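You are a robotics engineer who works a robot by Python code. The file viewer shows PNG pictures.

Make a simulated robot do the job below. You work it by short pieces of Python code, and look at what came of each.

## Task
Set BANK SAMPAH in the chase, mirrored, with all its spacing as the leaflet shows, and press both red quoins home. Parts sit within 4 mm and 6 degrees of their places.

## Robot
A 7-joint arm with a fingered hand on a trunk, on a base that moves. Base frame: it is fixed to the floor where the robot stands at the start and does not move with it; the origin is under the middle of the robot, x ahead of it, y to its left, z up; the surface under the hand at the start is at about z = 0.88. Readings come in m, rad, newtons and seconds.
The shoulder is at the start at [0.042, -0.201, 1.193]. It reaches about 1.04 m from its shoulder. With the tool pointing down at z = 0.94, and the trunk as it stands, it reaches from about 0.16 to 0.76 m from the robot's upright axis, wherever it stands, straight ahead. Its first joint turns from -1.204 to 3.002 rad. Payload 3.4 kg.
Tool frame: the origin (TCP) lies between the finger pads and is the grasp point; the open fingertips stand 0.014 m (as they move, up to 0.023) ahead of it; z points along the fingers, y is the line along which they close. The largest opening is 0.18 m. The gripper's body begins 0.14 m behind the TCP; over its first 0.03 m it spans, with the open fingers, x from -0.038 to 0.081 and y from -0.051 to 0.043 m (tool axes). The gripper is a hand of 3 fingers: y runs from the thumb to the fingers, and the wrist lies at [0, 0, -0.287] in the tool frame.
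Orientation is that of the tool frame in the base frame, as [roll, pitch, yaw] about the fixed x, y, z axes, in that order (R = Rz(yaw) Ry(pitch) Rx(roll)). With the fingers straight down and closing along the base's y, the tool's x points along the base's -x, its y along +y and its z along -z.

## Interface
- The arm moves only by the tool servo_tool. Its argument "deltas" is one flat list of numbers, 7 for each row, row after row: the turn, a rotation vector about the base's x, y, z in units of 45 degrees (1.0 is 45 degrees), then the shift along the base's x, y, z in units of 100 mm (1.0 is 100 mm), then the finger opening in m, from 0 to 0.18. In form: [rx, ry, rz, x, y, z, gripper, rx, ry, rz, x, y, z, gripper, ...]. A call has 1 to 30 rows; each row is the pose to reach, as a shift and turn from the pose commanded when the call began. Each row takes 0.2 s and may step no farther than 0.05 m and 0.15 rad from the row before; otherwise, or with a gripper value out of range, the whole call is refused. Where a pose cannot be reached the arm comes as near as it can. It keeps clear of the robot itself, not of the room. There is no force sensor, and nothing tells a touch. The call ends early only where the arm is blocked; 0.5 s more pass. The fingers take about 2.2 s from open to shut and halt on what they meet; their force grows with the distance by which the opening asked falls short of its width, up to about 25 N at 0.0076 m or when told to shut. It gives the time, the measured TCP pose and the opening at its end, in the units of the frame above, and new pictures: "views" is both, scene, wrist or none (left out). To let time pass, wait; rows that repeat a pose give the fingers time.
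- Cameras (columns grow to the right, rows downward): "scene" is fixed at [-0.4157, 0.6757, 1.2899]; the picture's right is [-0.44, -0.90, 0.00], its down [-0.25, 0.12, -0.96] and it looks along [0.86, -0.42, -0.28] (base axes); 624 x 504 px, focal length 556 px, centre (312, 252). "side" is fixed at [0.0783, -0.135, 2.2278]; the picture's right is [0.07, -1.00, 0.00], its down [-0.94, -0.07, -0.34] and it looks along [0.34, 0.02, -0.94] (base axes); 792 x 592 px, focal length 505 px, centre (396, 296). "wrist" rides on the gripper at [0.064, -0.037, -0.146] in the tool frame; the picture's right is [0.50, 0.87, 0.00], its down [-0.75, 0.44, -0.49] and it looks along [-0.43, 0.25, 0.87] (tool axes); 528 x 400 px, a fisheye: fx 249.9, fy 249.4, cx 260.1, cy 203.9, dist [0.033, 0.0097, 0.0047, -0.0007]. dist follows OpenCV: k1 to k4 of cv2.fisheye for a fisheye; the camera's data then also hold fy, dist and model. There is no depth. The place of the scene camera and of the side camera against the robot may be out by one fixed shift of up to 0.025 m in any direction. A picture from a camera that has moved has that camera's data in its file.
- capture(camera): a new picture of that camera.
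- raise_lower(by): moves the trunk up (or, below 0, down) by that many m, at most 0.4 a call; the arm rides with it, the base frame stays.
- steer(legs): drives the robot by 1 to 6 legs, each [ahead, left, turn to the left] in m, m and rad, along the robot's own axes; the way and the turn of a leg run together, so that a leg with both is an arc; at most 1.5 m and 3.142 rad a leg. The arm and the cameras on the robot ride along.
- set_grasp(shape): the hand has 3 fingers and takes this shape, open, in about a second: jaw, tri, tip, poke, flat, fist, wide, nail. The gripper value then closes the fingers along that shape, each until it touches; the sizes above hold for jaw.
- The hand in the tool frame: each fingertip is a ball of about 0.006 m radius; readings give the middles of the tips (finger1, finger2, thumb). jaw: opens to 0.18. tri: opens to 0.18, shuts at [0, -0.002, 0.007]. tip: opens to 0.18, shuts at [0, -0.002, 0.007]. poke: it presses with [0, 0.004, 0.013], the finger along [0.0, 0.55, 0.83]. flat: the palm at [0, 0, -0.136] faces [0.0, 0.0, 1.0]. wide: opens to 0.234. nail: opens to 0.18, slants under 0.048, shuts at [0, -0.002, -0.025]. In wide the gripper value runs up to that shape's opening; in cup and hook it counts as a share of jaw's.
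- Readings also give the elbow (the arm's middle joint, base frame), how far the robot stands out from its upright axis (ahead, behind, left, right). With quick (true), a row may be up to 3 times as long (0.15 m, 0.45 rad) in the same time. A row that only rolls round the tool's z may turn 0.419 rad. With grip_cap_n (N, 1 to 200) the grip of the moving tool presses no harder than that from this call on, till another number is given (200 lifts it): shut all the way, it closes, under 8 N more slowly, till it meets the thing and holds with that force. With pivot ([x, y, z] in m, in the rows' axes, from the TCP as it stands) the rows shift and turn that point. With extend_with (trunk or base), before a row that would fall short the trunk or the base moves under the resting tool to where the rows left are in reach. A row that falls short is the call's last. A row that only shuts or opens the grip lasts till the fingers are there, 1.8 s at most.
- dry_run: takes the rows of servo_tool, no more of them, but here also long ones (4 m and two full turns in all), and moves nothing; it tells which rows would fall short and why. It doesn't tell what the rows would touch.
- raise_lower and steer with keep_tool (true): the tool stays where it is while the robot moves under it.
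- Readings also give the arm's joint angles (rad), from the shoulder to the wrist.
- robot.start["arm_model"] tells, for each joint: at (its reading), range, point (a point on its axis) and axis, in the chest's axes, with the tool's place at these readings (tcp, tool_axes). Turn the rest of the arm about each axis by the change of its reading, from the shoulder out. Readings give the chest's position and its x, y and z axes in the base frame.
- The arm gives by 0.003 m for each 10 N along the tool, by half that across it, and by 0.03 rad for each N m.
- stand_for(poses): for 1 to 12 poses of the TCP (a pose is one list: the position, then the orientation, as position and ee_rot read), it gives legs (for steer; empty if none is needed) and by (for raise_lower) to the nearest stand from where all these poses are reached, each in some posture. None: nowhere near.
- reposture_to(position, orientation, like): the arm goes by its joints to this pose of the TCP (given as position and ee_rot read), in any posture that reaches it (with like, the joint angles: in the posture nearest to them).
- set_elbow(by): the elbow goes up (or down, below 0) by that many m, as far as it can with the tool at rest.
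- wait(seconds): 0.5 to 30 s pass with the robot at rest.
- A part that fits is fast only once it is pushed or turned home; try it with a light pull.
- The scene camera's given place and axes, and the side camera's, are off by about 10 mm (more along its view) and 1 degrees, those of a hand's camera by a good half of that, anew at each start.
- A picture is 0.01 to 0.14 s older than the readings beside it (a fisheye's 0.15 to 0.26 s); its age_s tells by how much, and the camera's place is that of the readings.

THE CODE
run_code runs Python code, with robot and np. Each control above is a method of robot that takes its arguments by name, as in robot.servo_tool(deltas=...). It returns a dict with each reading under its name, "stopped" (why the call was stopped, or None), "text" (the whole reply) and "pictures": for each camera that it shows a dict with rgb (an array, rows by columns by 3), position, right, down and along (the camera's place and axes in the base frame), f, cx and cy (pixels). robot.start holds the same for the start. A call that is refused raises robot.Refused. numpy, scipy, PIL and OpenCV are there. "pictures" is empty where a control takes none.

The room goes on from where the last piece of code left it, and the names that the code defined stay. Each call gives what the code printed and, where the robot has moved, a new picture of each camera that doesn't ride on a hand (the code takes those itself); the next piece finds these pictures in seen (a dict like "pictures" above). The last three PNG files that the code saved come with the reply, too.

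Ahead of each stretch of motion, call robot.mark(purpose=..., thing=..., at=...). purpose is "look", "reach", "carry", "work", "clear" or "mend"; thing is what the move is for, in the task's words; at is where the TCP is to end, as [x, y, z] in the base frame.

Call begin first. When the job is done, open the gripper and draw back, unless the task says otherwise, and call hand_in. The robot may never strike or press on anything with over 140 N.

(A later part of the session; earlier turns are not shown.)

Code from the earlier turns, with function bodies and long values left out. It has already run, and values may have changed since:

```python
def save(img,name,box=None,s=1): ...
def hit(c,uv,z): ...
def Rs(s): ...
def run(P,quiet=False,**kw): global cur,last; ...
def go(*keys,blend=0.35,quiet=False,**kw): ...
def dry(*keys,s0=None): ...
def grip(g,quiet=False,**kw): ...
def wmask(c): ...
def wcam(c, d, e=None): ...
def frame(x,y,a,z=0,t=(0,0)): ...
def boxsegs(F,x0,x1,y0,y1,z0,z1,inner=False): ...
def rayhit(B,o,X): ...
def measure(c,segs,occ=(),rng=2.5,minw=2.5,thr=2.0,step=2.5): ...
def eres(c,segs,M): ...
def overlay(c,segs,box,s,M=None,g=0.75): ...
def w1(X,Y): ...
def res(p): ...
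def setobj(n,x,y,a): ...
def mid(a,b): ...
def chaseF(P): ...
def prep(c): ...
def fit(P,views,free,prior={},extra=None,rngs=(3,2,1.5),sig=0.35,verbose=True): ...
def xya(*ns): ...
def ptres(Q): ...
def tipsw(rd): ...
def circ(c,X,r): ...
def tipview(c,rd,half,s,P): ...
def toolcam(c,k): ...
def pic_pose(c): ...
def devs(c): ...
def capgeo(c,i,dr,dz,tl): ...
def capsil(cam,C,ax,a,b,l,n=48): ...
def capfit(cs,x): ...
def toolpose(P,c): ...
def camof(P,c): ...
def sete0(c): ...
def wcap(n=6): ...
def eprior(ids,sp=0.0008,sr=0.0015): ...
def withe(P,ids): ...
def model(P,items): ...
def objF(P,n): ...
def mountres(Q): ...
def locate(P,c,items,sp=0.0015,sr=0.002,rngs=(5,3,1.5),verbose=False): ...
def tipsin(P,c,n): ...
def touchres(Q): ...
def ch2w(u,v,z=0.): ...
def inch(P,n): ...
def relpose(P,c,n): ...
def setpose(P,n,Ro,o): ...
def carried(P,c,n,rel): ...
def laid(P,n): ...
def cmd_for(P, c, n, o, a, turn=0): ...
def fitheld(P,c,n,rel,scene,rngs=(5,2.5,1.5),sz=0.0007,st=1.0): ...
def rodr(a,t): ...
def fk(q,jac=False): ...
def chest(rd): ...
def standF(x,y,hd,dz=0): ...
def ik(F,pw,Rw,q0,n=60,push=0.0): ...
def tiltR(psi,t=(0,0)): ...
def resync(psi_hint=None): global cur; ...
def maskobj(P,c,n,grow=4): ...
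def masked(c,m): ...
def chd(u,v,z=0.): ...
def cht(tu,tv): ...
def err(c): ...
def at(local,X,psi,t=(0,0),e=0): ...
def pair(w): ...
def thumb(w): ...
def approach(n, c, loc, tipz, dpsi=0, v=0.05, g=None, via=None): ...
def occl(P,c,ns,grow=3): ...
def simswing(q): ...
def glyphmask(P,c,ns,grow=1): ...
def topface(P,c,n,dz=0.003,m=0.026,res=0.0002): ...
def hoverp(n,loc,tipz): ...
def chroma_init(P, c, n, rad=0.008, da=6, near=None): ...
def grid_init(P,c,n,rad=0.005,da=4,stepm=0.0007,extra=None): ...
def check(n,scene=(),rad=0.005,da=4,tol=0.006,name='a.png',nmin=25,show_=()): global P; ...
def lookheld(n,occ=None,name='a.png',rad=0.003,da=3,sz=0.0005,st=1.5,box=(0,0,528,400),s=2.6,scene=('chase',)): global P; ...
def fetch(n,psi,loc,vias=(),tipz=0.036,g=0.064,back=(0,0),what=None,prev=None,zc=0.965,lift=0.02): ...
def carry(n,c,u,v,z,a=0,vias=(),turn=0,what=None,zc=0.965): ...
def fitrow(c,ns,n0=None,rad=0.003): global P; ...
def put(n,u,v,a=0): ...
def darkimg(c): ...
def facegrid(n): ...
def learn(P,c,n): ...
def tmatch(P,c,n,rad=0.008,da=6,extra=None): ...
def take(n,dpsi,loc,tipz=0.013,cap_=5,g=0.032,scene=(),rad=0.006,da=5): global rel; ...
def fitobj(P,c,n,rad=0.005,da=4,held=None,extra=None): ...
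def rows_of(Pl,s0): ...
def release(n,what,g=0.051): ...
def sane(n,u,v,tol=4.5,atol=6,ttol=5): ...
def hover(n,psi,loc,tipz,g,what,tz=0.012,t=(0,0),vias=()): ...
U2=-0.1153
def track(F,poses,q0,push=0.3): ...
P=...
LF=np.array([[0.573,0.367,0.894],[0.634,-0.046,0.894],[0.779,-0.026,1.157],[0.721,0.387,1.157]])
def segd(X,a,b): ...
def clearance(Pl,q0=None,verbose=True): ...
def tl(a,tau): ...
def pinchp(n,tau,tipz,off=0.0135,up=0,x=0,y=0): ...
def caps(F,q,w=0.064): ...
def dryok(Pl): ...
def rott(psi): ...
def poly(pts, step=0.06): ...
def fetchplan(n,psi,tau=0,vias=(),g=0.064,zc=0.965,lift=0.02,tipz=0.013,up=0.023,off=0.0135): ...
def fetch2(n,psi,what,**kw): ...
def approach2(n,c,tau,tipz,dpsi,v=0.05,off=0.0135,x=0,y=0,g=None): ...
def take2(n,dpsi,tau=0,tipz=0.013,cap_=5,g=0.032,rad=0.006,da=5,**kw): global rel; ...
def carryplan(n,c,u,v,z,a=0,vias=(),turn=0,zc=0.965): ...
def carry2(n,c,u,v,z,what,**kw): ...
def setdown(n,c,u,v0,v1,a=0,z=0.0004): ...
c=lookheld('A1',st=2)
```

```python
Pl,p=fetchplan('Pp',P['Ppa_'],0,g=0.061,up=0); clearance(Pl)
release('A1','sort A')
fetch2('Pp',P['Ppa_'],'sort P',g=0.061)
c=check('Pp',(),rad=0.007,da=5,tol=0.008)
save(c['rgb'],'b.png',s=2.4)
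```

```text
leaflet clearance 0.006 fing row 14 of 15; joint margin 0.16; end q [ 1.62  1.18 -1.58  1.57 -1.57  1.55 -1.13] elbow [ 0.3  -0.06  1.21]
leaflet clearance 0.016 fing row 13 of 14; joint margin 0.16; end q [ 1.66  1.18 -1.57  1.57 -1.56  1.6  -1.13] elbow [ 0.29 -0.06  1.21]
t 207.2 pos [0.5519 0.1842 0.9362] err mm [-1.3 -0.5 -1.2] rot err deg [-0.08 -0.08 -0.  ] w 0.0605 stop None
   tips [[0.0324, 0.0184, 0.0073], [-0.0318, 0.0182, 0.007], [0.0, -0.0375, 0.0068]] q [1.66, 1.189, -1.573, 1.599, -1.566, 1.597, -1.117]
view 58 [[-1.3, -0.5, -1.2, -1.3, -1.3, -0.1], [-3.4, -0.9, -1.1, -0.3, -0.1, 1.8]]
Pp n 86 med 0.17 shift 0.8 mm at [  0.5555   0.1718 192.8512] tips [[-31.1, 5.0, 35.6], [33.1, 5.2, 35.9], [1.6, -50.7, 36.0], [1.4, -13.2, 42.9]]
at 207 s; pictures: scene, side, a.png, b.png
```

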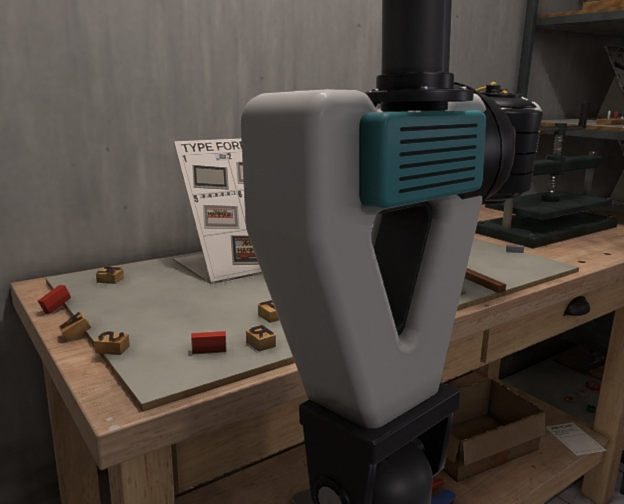

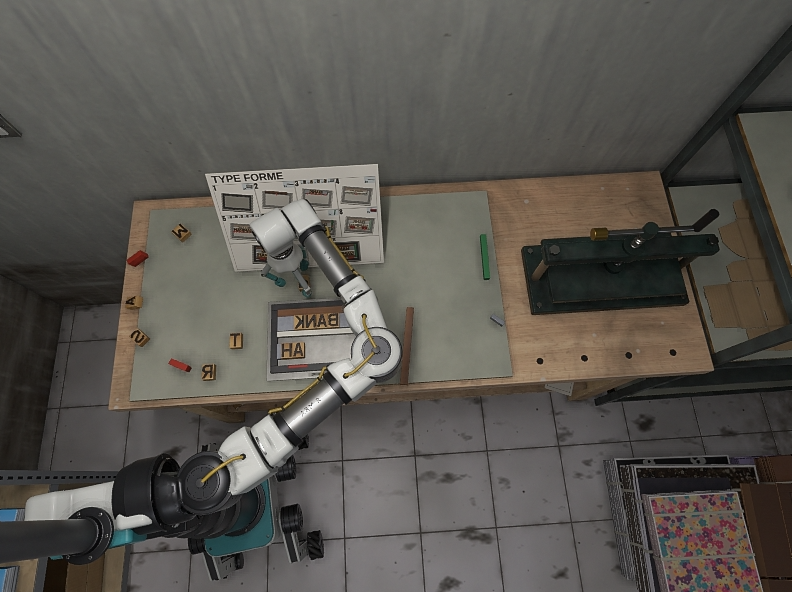

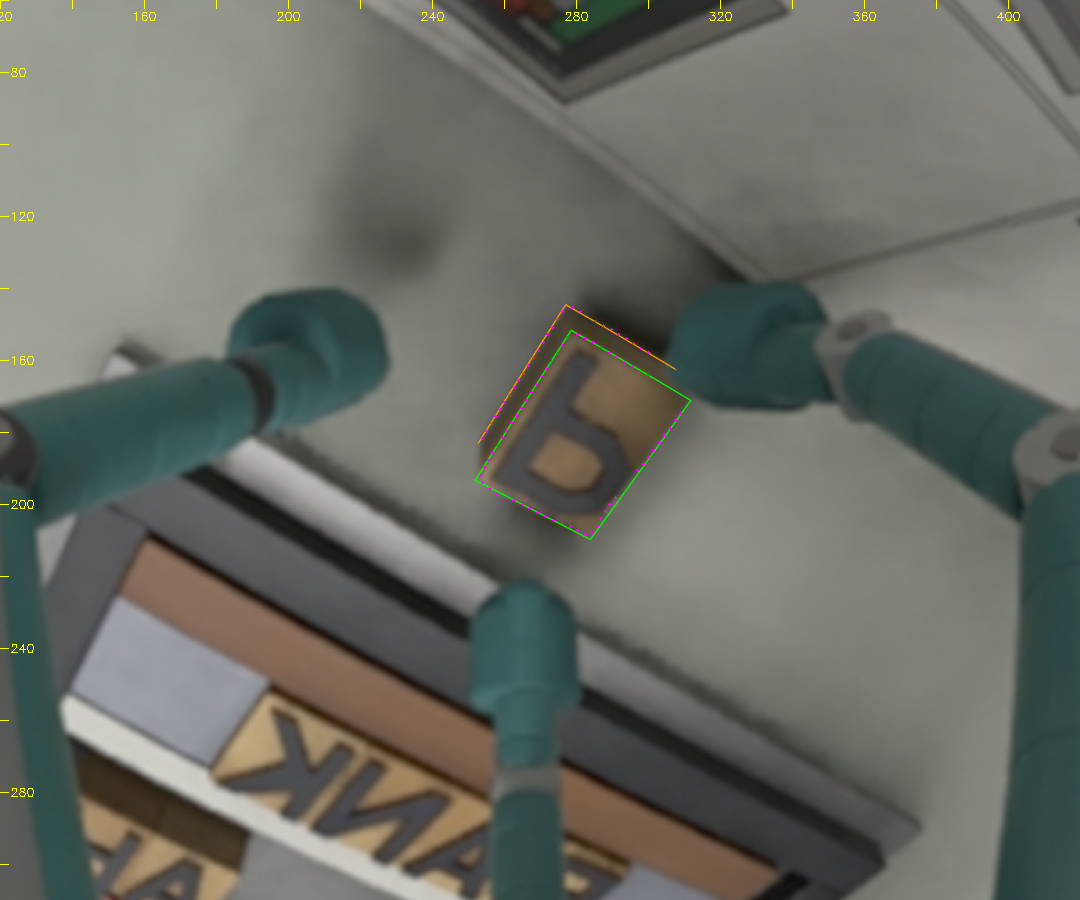

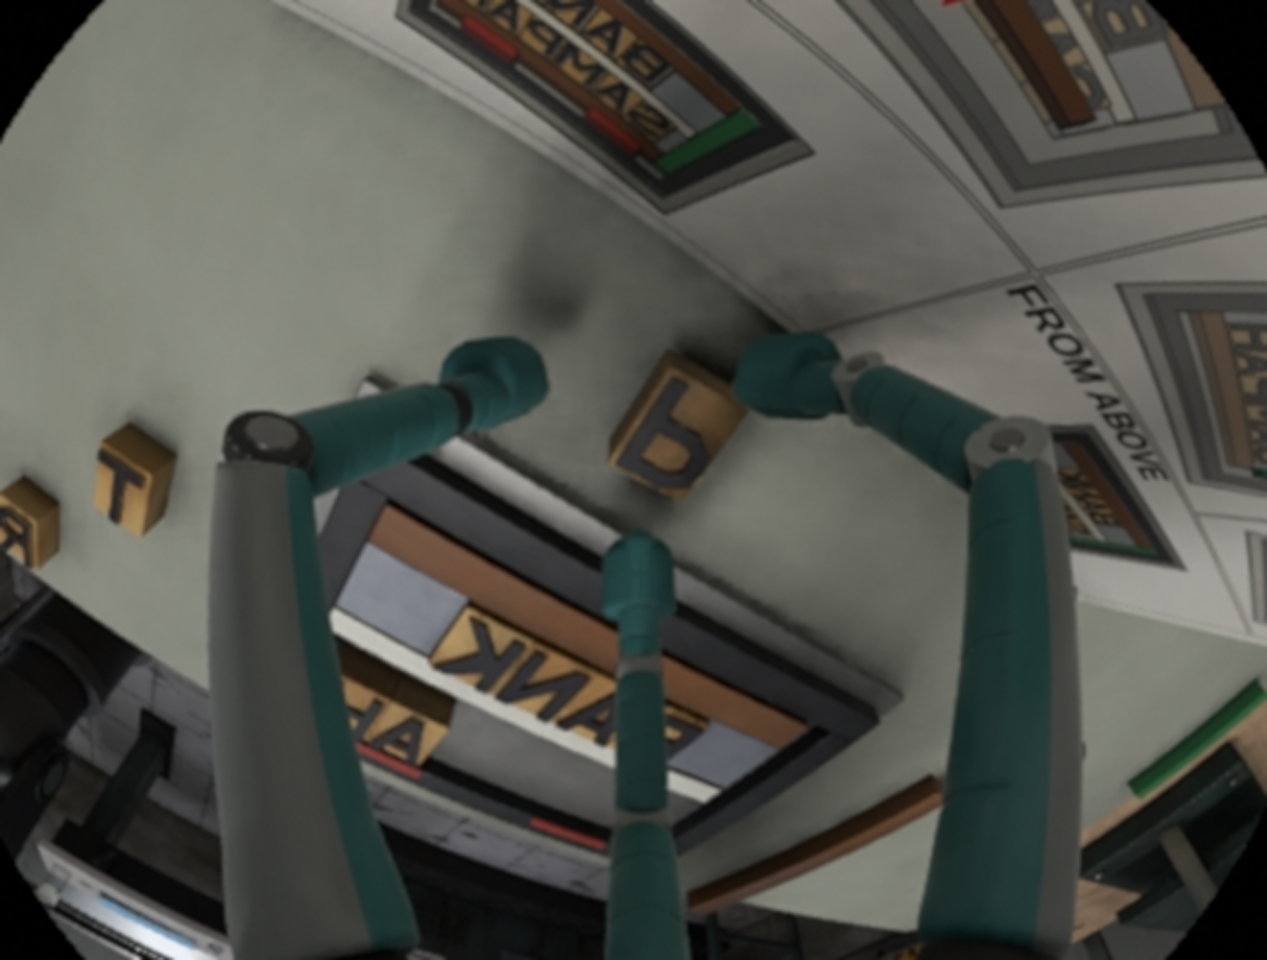

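```python
cc=camof(P,c); Ro,o=objF(P,'Pp')
for uv in [(222,60),(278,98),(325,133)]:
    X=hit(cc,np.array(uv,float),0.894); print(X,np.round((X-o)@Ro*1e3,1))
print(np.round((LF[:2]-o)@Ro*1e3,1))
```

```text
[0.592  0.2668 0.894 ] [-56.7 -84.6  -0. ]
[0.5988 0.2163 0.894 ] [-52.1 -33.8  -0. ]
[0.6056 0.17   0.894 ] [-48.4  12.9  -0. ]
[[ -60.4 -186.4   -0. ]
 [ -28.1  229.8   -0. ]]
at 207 s; pictures: none, as the robot has not moved
```

```python
learn(P,c,'Pp')
approach2('Pp',c,0,0.013,0); grip(0.032,grip_cap_n=5)
c=check('Pp',(),name='b.png',tol=0.010,rad=0.008); rel=relpose(P,c,'Pp')
Pl,p=carryplan('Pp',c,U2,-0.092,0.026,turn=-180); clearance(Pl); print(Pl[-1])
```

```text
t 213.6 pos [0.5538 0.1857 0.9116] err mm [-0.7  0.4 -3.4] rot err deg [-0.08 -0.08 -0.  ] w 0.0417 stop None
   tips [[0.0243, 0.0117, 0.0056], [-0.0253, 0.0115, 0.006], [0.0002, -0.0222, 0.0054]] q [1.621, 1.183, -1.581, 1.592, -1.581, 1.553, -1.117]
view 59 [[-0.7, 0.4, -3.4, -1.3, -1.3, -0.1], [-1.5, -0.8, -1.0, 0.3, -2.6, 1.2]]
  glyph match 0.97 Pp n 61 med 0.23 shift 2.5 mm at [  0.5545   0.1741 192.6562] tips [[-25.7, 0.4, 14.2], [23.9, 0.6, 13.7], [-1.3, -33.3, 14.3], [-1.3, -11.1, 19.7]]
leaflet clearance 0.006 fing row 0 of 29; joint margin 0.32; end q [ 1.7   1.68 -1.56  2.14 -1.53  1.65  2.16] elbow [ 0.13 -0.15  1.21]
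[0.3687 0.1119 0.9498 8.2246 0.     0.     0.032 ]
at 214 s; pictures: scene, side, b.png
```

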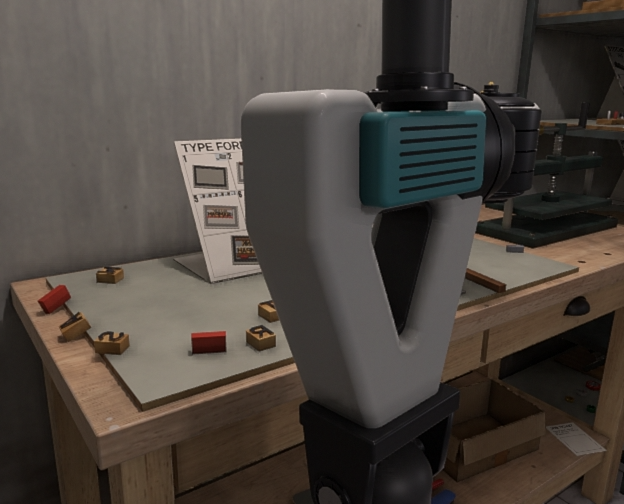

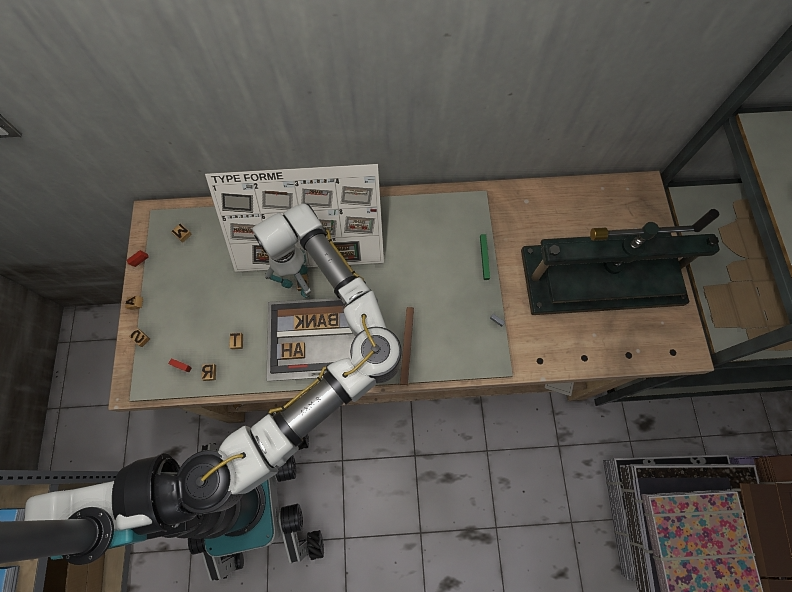

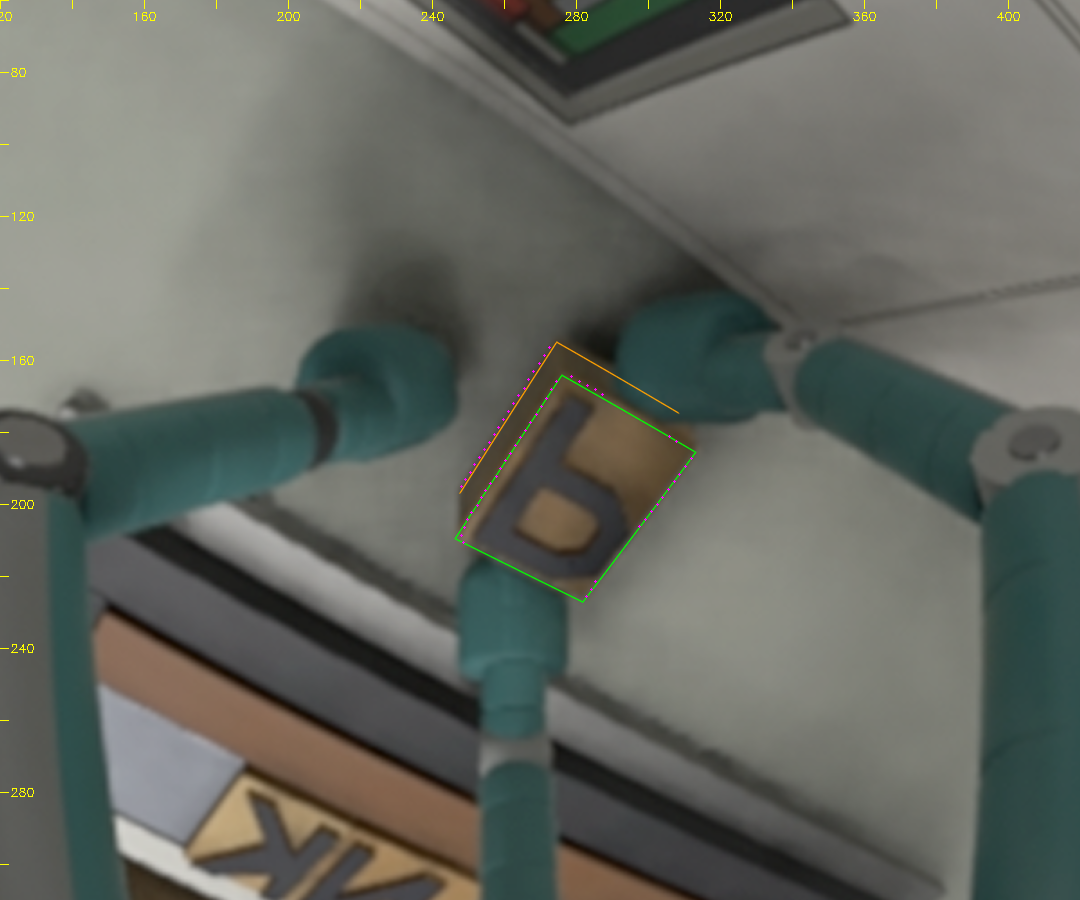

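```python
print(clearance(Pl[3:]))
dryok(Pl); robot.mark(purpose='carry',thing='sort P',at=p.tolist()); run(Pl)
c=lookheld('Pp',st=2); sane('Pp',U2,-0.092); rel=relpose(P,c,'Pp'); fitrow(c,['A1','H'],'Pp')
```

```text
leaflet clearance 0.036 fing row 0 of 26; joint margin 0.32; end q [ 1.7   1.68 -1.56  2.14 -1.53  1.65  2.16] elbow [ 0.13 -0.15  1.21]
0.03589861627368611
t 222.5 pos [0.3684 0.1106 0.9469] err mm [-0.3 -1.3 -2.9] rot err deg [0.2  0.09 0.17] w 0.0417 stop None
   tips [[0.0243, 0.0117, 0.0056], [-0.0253, 0.0115, 0.006], [0.0002, -0.0222, 0.0054]] q [1.576, 1.676, -1.426, 2.15, -1.52, 1.642, 2.176]
view 60 [[-0.3, -1.3, -2.9, 3.4, 1.5, 3.0], [-2.1, -0.5, -2.4, 2.9, 0.0, 4.5]]
n 190 tool err mm/mrad [-0.6  0.1 -1.8  0.9 -2.6  0.8]
  glyph match 0.94 Pp n 52 med 0.20 in chase [-114.3  -92.2   25.3    0.4] tilt [-0.4  1.4] tips [[-26.5, 0.8, 13.4], [23.1, 0.6, 14.4], [-2.4, -33.1, 14.2], [-2.4, -10.9, 19.6]]
  glyph match 0.93 A1 28 0.35 [-116.1  -57.5    0.    -0. ]
  glyph match 0.87 H 45 0.44 [-116.   -27.2    0.     0.3]
at 223 s; pictures: scene, side, a.png
```

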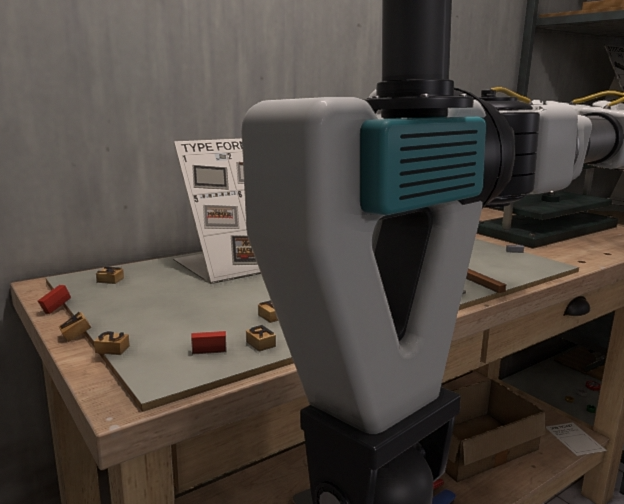

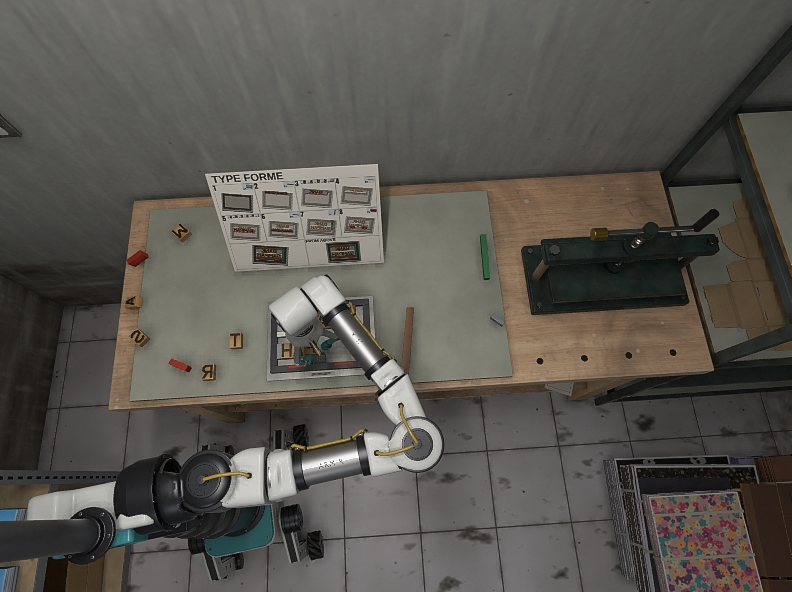

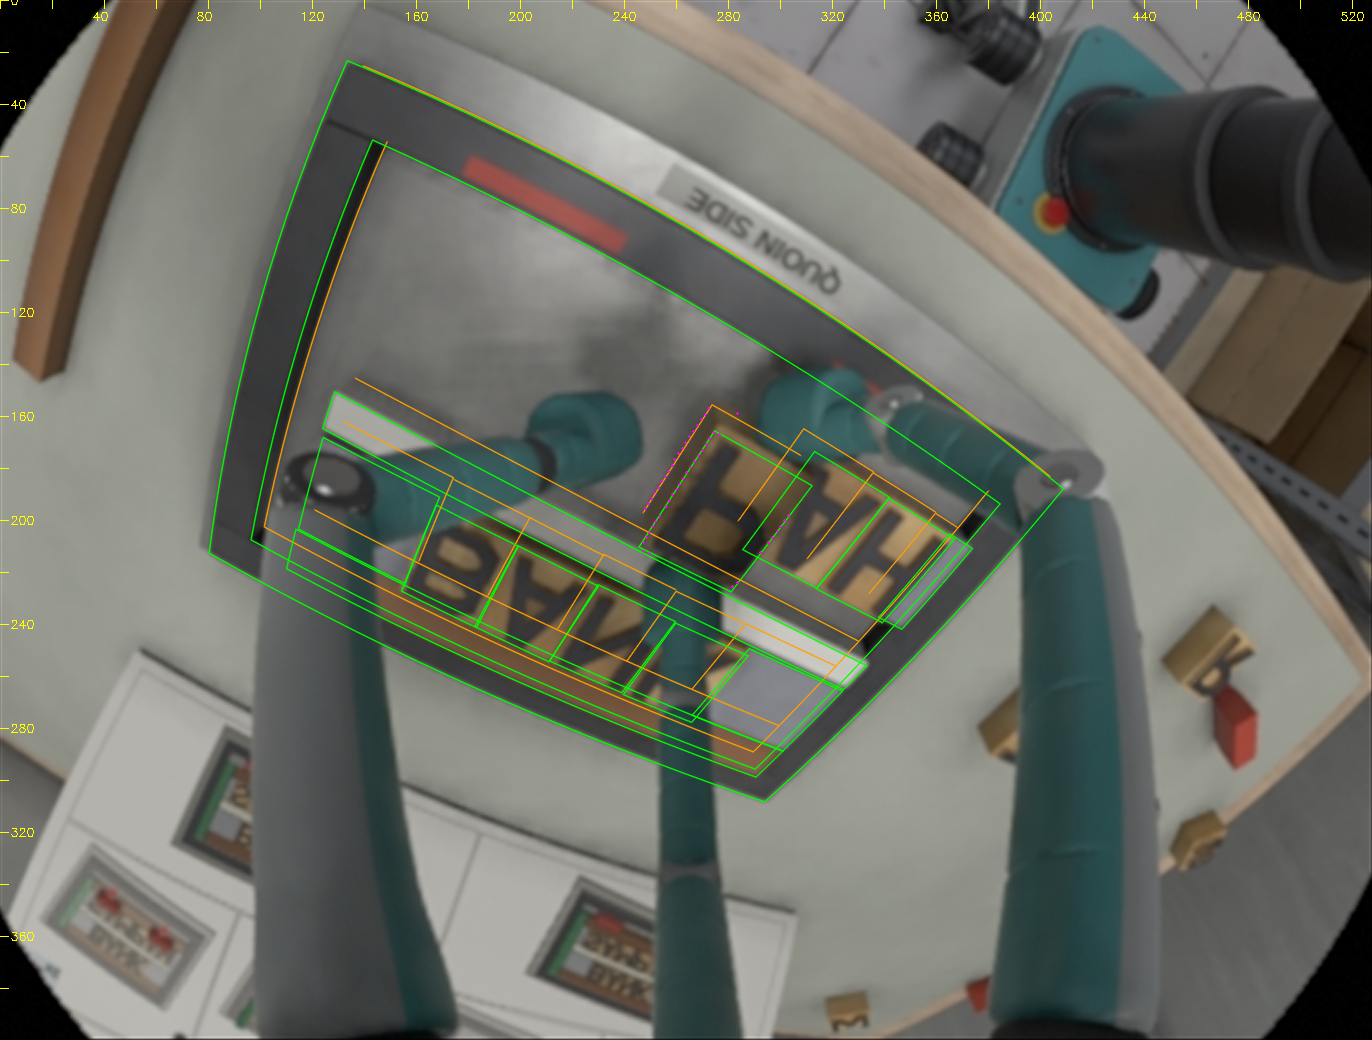

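```python
setdown('Pp',c,U2+0.0008,-0.0915,-0.0840,z=0.0006)
c=lookheld('Pp',st=2); fitrow(c,['A1','H'],'Pp')
```

```text
t 226.7 pos [0.3661 0.1199 0.9241] err mm [-1.2 -0.  -1. ] rot err deg [0.2  0.09 0.17] w 0.0411 stop None
   tips [[0.0237, 0.0098, 0.0058], [-0.0249, 0.0086, 0.0057], [0.0002, -0.0222, 0.0054]] q [1.534, 1.662, -1.454, 2.168, -1.557, 1.583, 2.204]
view 61 [[-1.2, -0.0, -1.0, 3.4, 1.5, 3.0], [-1.3, -1.4, -0.6, 2.0, -0.7, 3.1]]
n 211 tool err mm/mrad [-1.   0.3 -0.7  0.8 -0.5  1.8]
  glyph match 0.94 Pp n 61 med 0.28 in chase [-115.8  -86.7    1.7    0.5] tilt [-0.  -0.1] tips [[-24.6, 1.9, 14.0], [24.0, 0.8, 14.0], [-1.0, -30.1, 14.3], [-0.9, -7.9, 19.7]]
  glyph match 0.96 A1 42 0.37 [-115.8  -57.4    0.    -0. ]
  glyph match 0.89 H 45 0.33 [-116.2  -26.7    0.     0.3]
at 227 s; pictures: scene, side, a.png
```

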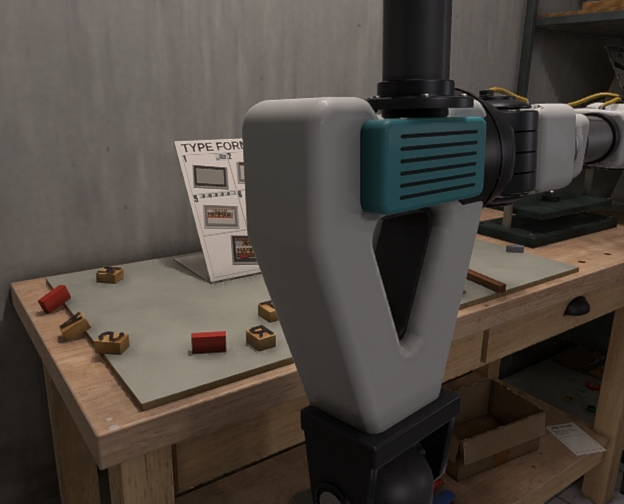

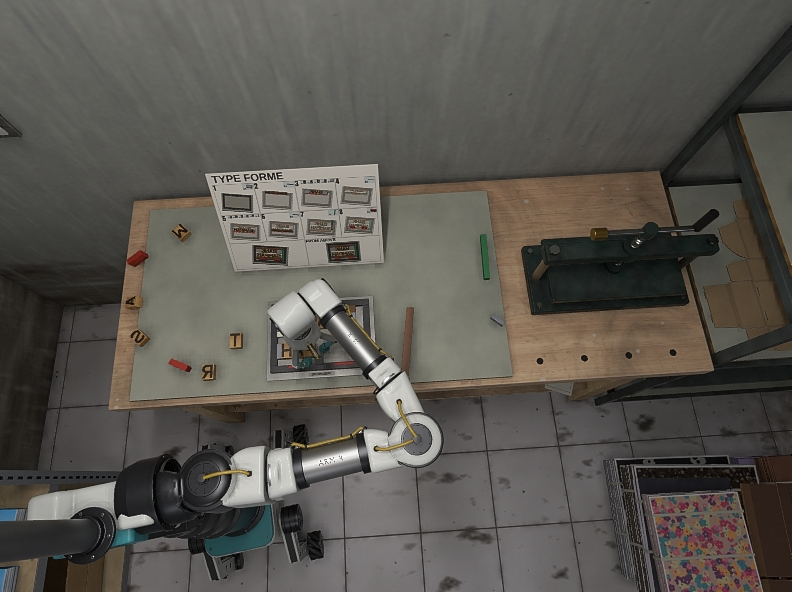

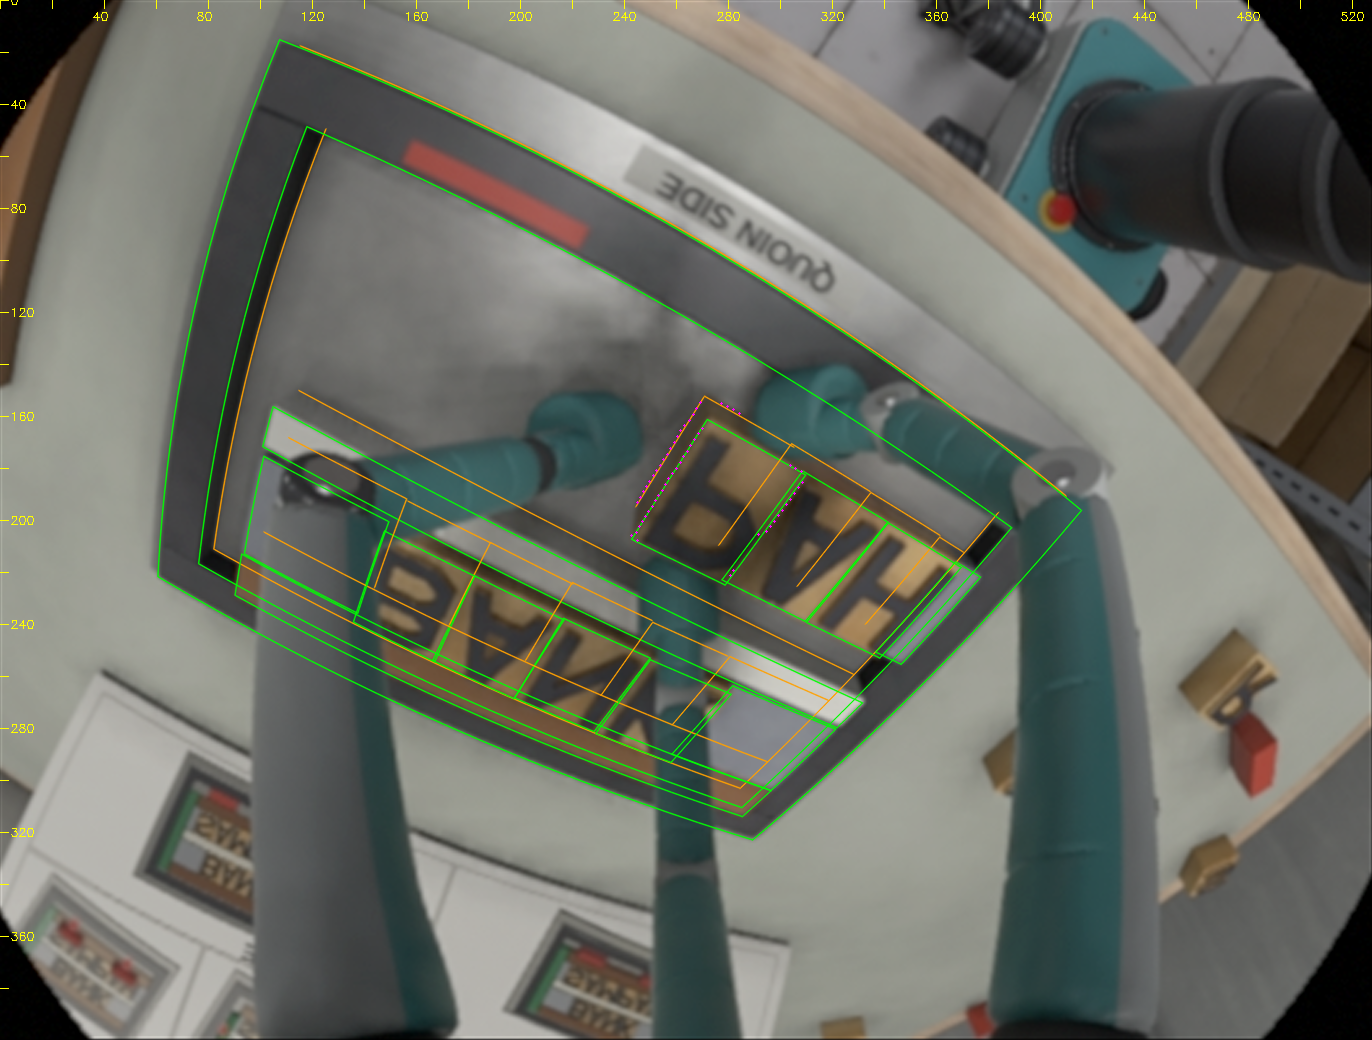

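```python
Pl,p=fetchplan('M',P['Ma_']-240,0,vias=[(0.50,0.42,0.965)],up=0); print(clearance(Pl)); dryok(Pl)
assert clearance(Pl,verbose=False)>0.02
release('Pp','sort P')
fetch2('M',P['Ma_']-240,'sort M',vias=[(0.50,0.42,0.965)])
c=check('M',(),rad=0.007,da=5,tol=0.008)
save(c['rgb'],'b.png',s=2.4)
```

```text
leaflet clearance 0.058 fore row 19 of 20; joint margin 0.25; end q [ 1.6   0.12 -1.48  0.49 -1.67  1.59  2.34] elbow [0.41 0.31 1.2 ]
0.057855973285469736
leaflet clearance 0.061 fing row 11 of 18; joint margin 0.25; end q [ 1.63  0.12 -1.47  0.49 -1.66  1.62  2.34] elbow [0.41 0.31 1.21]
t 235.2 pos [0.6737 0.5536 0.9363] err mm [ 0.6  0.6 -1.1] rot err deg [-0.06  0.24  0.08] w 0.0627 stop None
   tips [[0.0335, 0.0187, 0.0073], [-0.0328, 0.019, 0.0076], [-0.0003, -0.0381, 0.0079]] q [1.641, 0.136, -1.473, 0.529, -1.653, 1.628, 2.358]
view 62 [[0.6, 0.6, -1.1, -1.1, 4.2, 1.4], [-1.2, -0.3, -1.1, -0.2, 3.9, 0.9]]
M n 80 med 0.10 shift 2.2 mm at [  0.6827   0.5431 233.1219] tips [[-1.4, -52.6, 35.7], [-34.7, 4.7, 35.2], [31.0, 5.0, 35.0], [-1.9, -14.2, 42.9]]
at 235 s; pictures: scene, side, a.png, b.png
```

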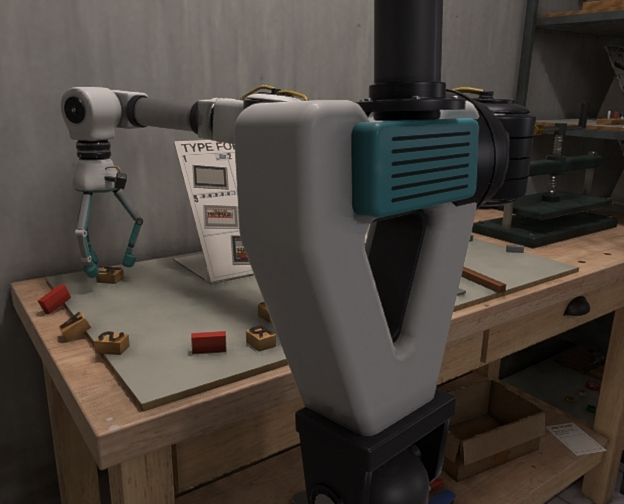

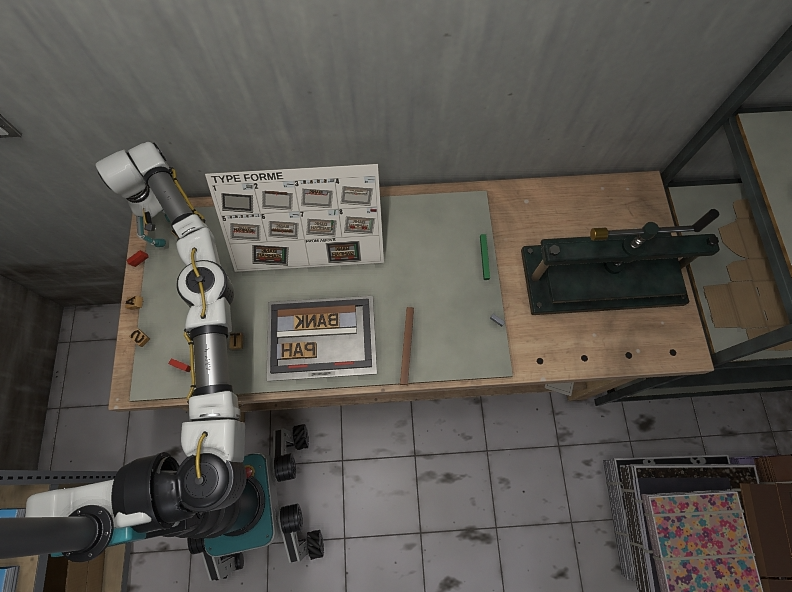

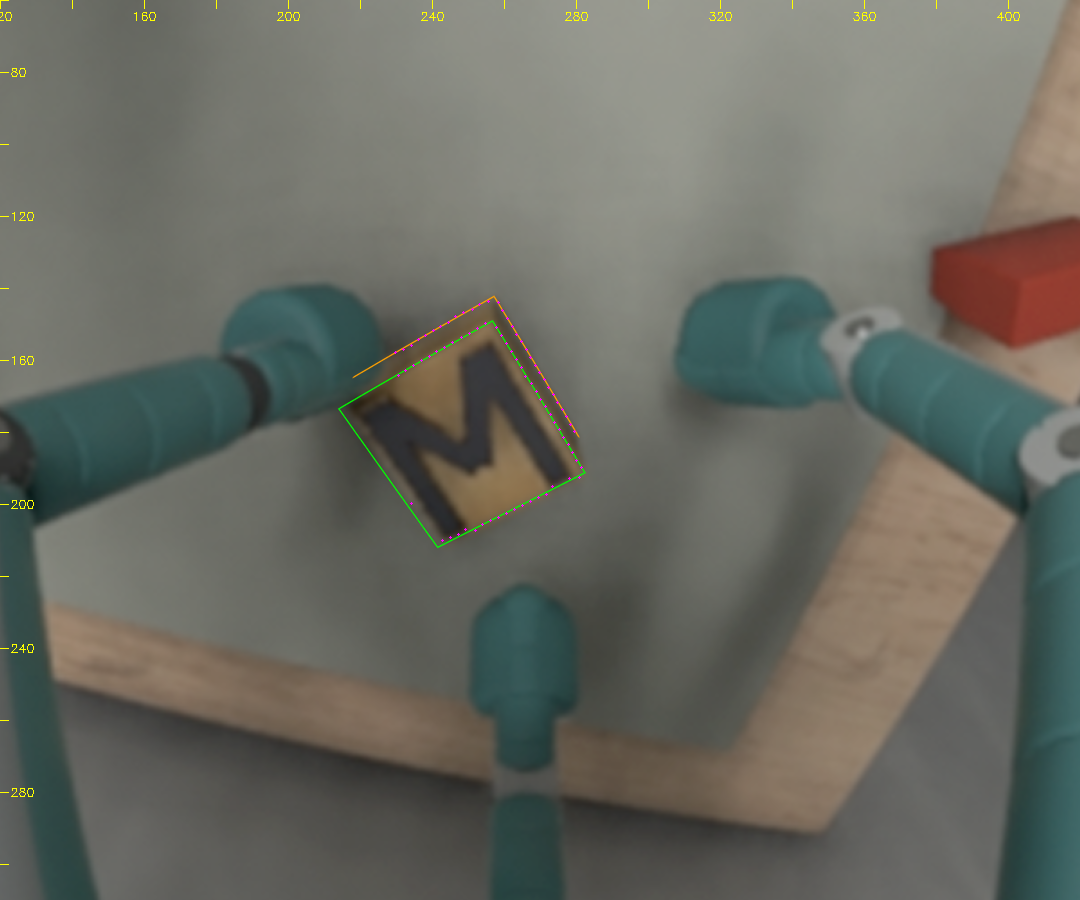

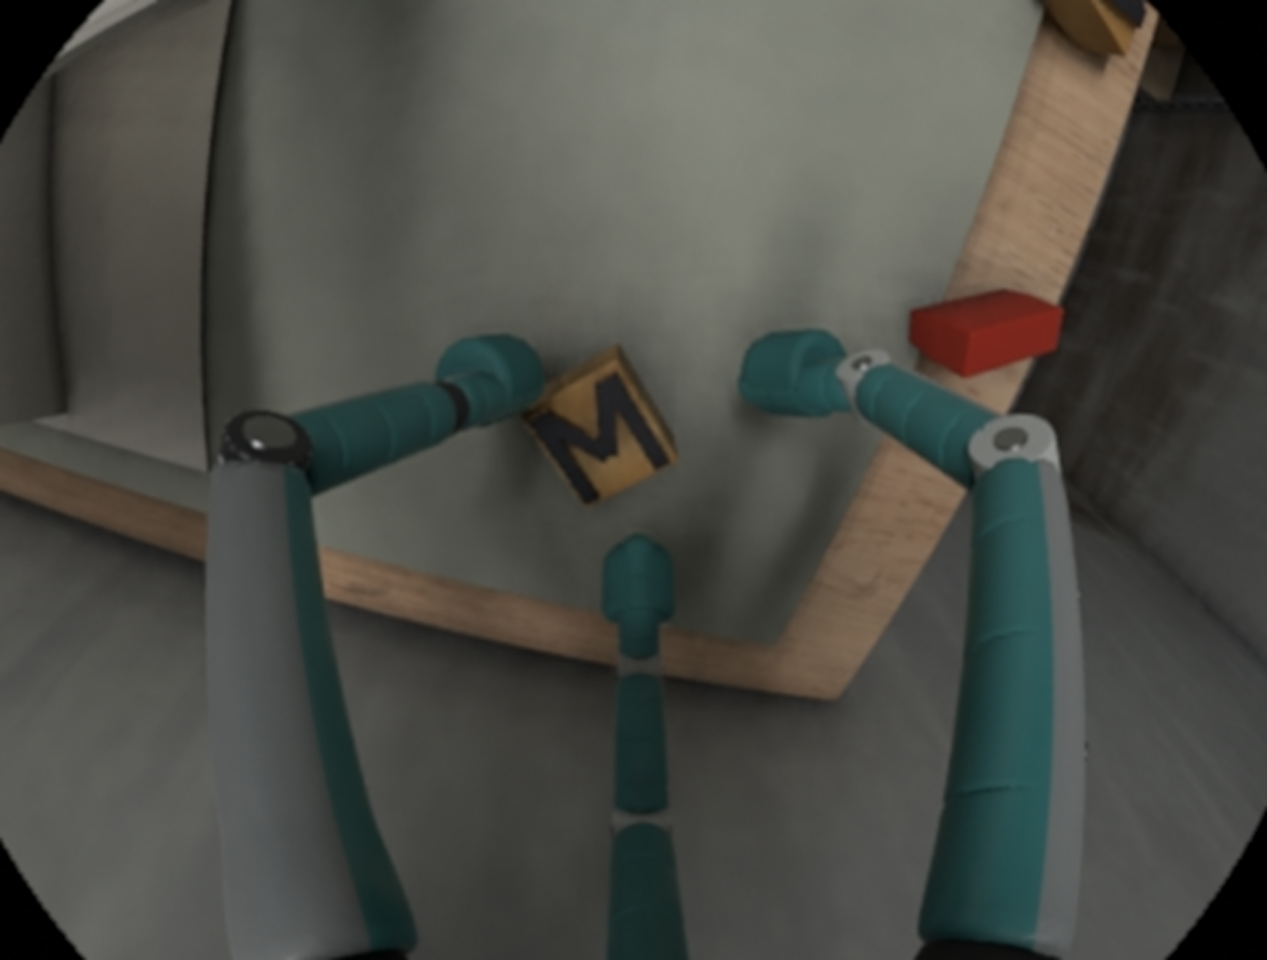

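```python
learn(P,c,'M')
approach2('M',c,0,0.013,120); grip(0.032,grip_cap_n=5)
c=check('M',(),name='b.png',tol=0.010,rad=0.008); rel=relpose(P,c,'M')
Pl,p=carryplan('M',c,U2,-0.126,0.026,vias=[(0.50,0.42,0.965)]); clearance(Pl); print(Pl[-1])
```

```text
t 237.2 pos [0.6716 0.5505 0.9143] err mm [-1.  -0.5 -0.6] rot err deg [-0.09  0.47  0.14] w 0.0407 stop None
   tips [[0.0171, 0.01, 0.0042], [-0.0233, 0.0155, 0.0071], [-0.0003, -0.0264, 0.0073]] q [1.613, 0.15, -1.478, 0.552, -1.658, 1.6, 2.365]
view 63 [[-1.0, -0.5, -0.6, -1.6, 8.3, 2.5], [-1.8, -1.1, 1.4, -0.8, 5.9, 1.3]]
  glyph match 0.98 M n 56 med 0.06 shift 1.2 mm at [  0.6817   0.5437 235.0536] tips [[-0.5, -32.4, 17.2], [-24.3, 0.7, 14.1], [23.5, 0.1, 14.1], [0.3, -12.6, 21.4]]
leaflet clearance 0.050 fing row 6 of 23; joint margin 0.30; end q [ 1.57  1.75 -1.42  2.09 -1.52  1.64 -0.01] elbow [ 0.1  -0.15  1.21]
[  0.3753   0.0774   0.9498 125.7103   0.       0.       0.032 ]
at 237 s; pictures: scene, side, b.png
```

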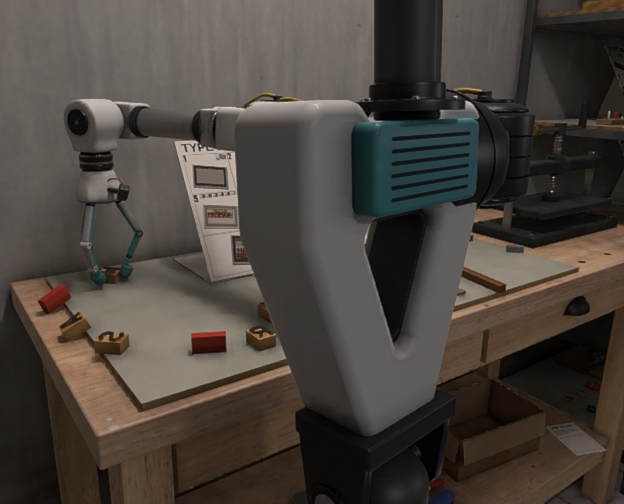

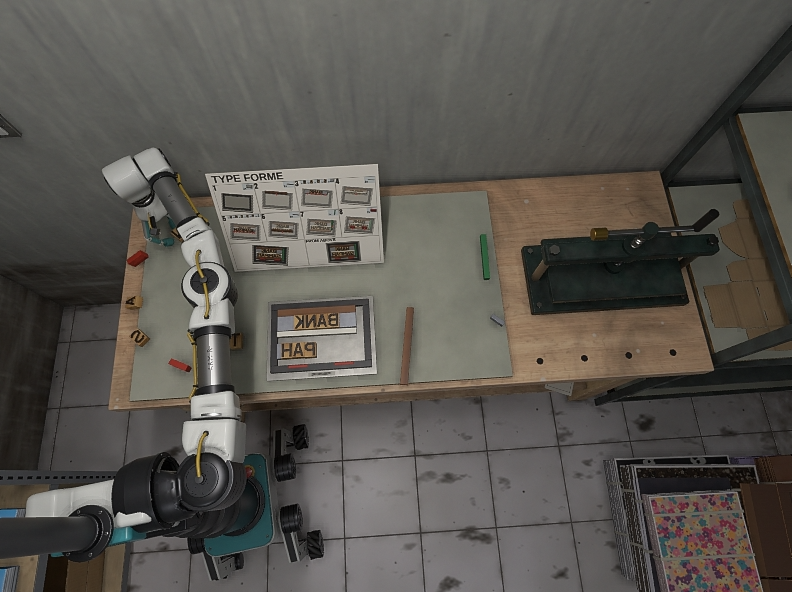

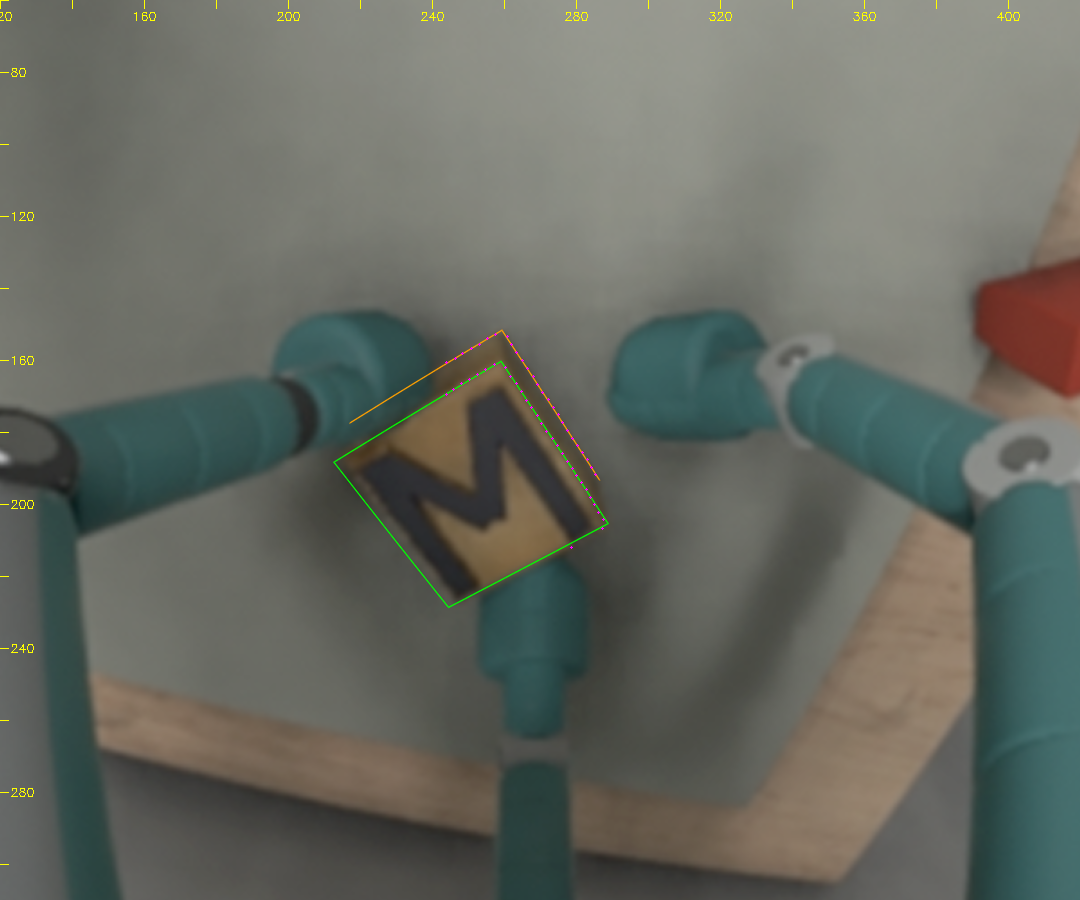

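```python
carry2('M',c,U2,-0.126,0.026,'sort M',vias=[(0.50,0.42,0.965)])
c=lookheld('M',st=2); sane('M',U2,-0.126); rel=relpose(P,c,'M'); fitrow(c,['Pp','A1'],'M')
```

```text
leaflet clearance 0.050 fing row 6 of 23; joint margin 0.30; end q [ 1.57  1.75 -1.42  2.09 -1.52  1.64 -0.01] elbow [ 0.1  -0.15  1.21]
t 242.7 pos [0.3744 0.0768 0.9472] err mm [-0.9 -0.6 -2.6] rot err deg [-0.33 -0.13  0.03] w 0.0397 stop None
   tips [[0.0154, 0.0084, 0.0048], [-0.0245, 0.0141, 0.0065], [-0.0003, -0.0264, 0.0073]] q [1.482, 1.74, -1.333, 2.103, -1.515, 1.635, 0.017]
view 64 [[-0.9, -0.6, -2.6, -5.8, -2.2, 0.5], [-3.7, -0.6, -1.6, -4.9, -0.7, 0.6]]
n 217 tool err mm/mrad [-1.5  0.9 -1.5 -8.9  0.1  0.6]
  glyph match 0.92 M n 54 med 0.18 in chase [-115.3 -124.7   23.9   -1.3] tilt [-0.6 -0.9] tips [[1.1, -30.2, 16.4], [-23.4, 1.8, 15.2], [23.7, 0.5, 13.7], [1.0, -12.7, 21.3]]
  glyph match 0.97 Pp 19 0.32 [-116.   -87.6    0.     2.6]
  glyph match 0.96 A1 26 0.38 [-115.2  -56.5    0.    -0.1]
at 243 s; pictures: scene, side, a.png
```

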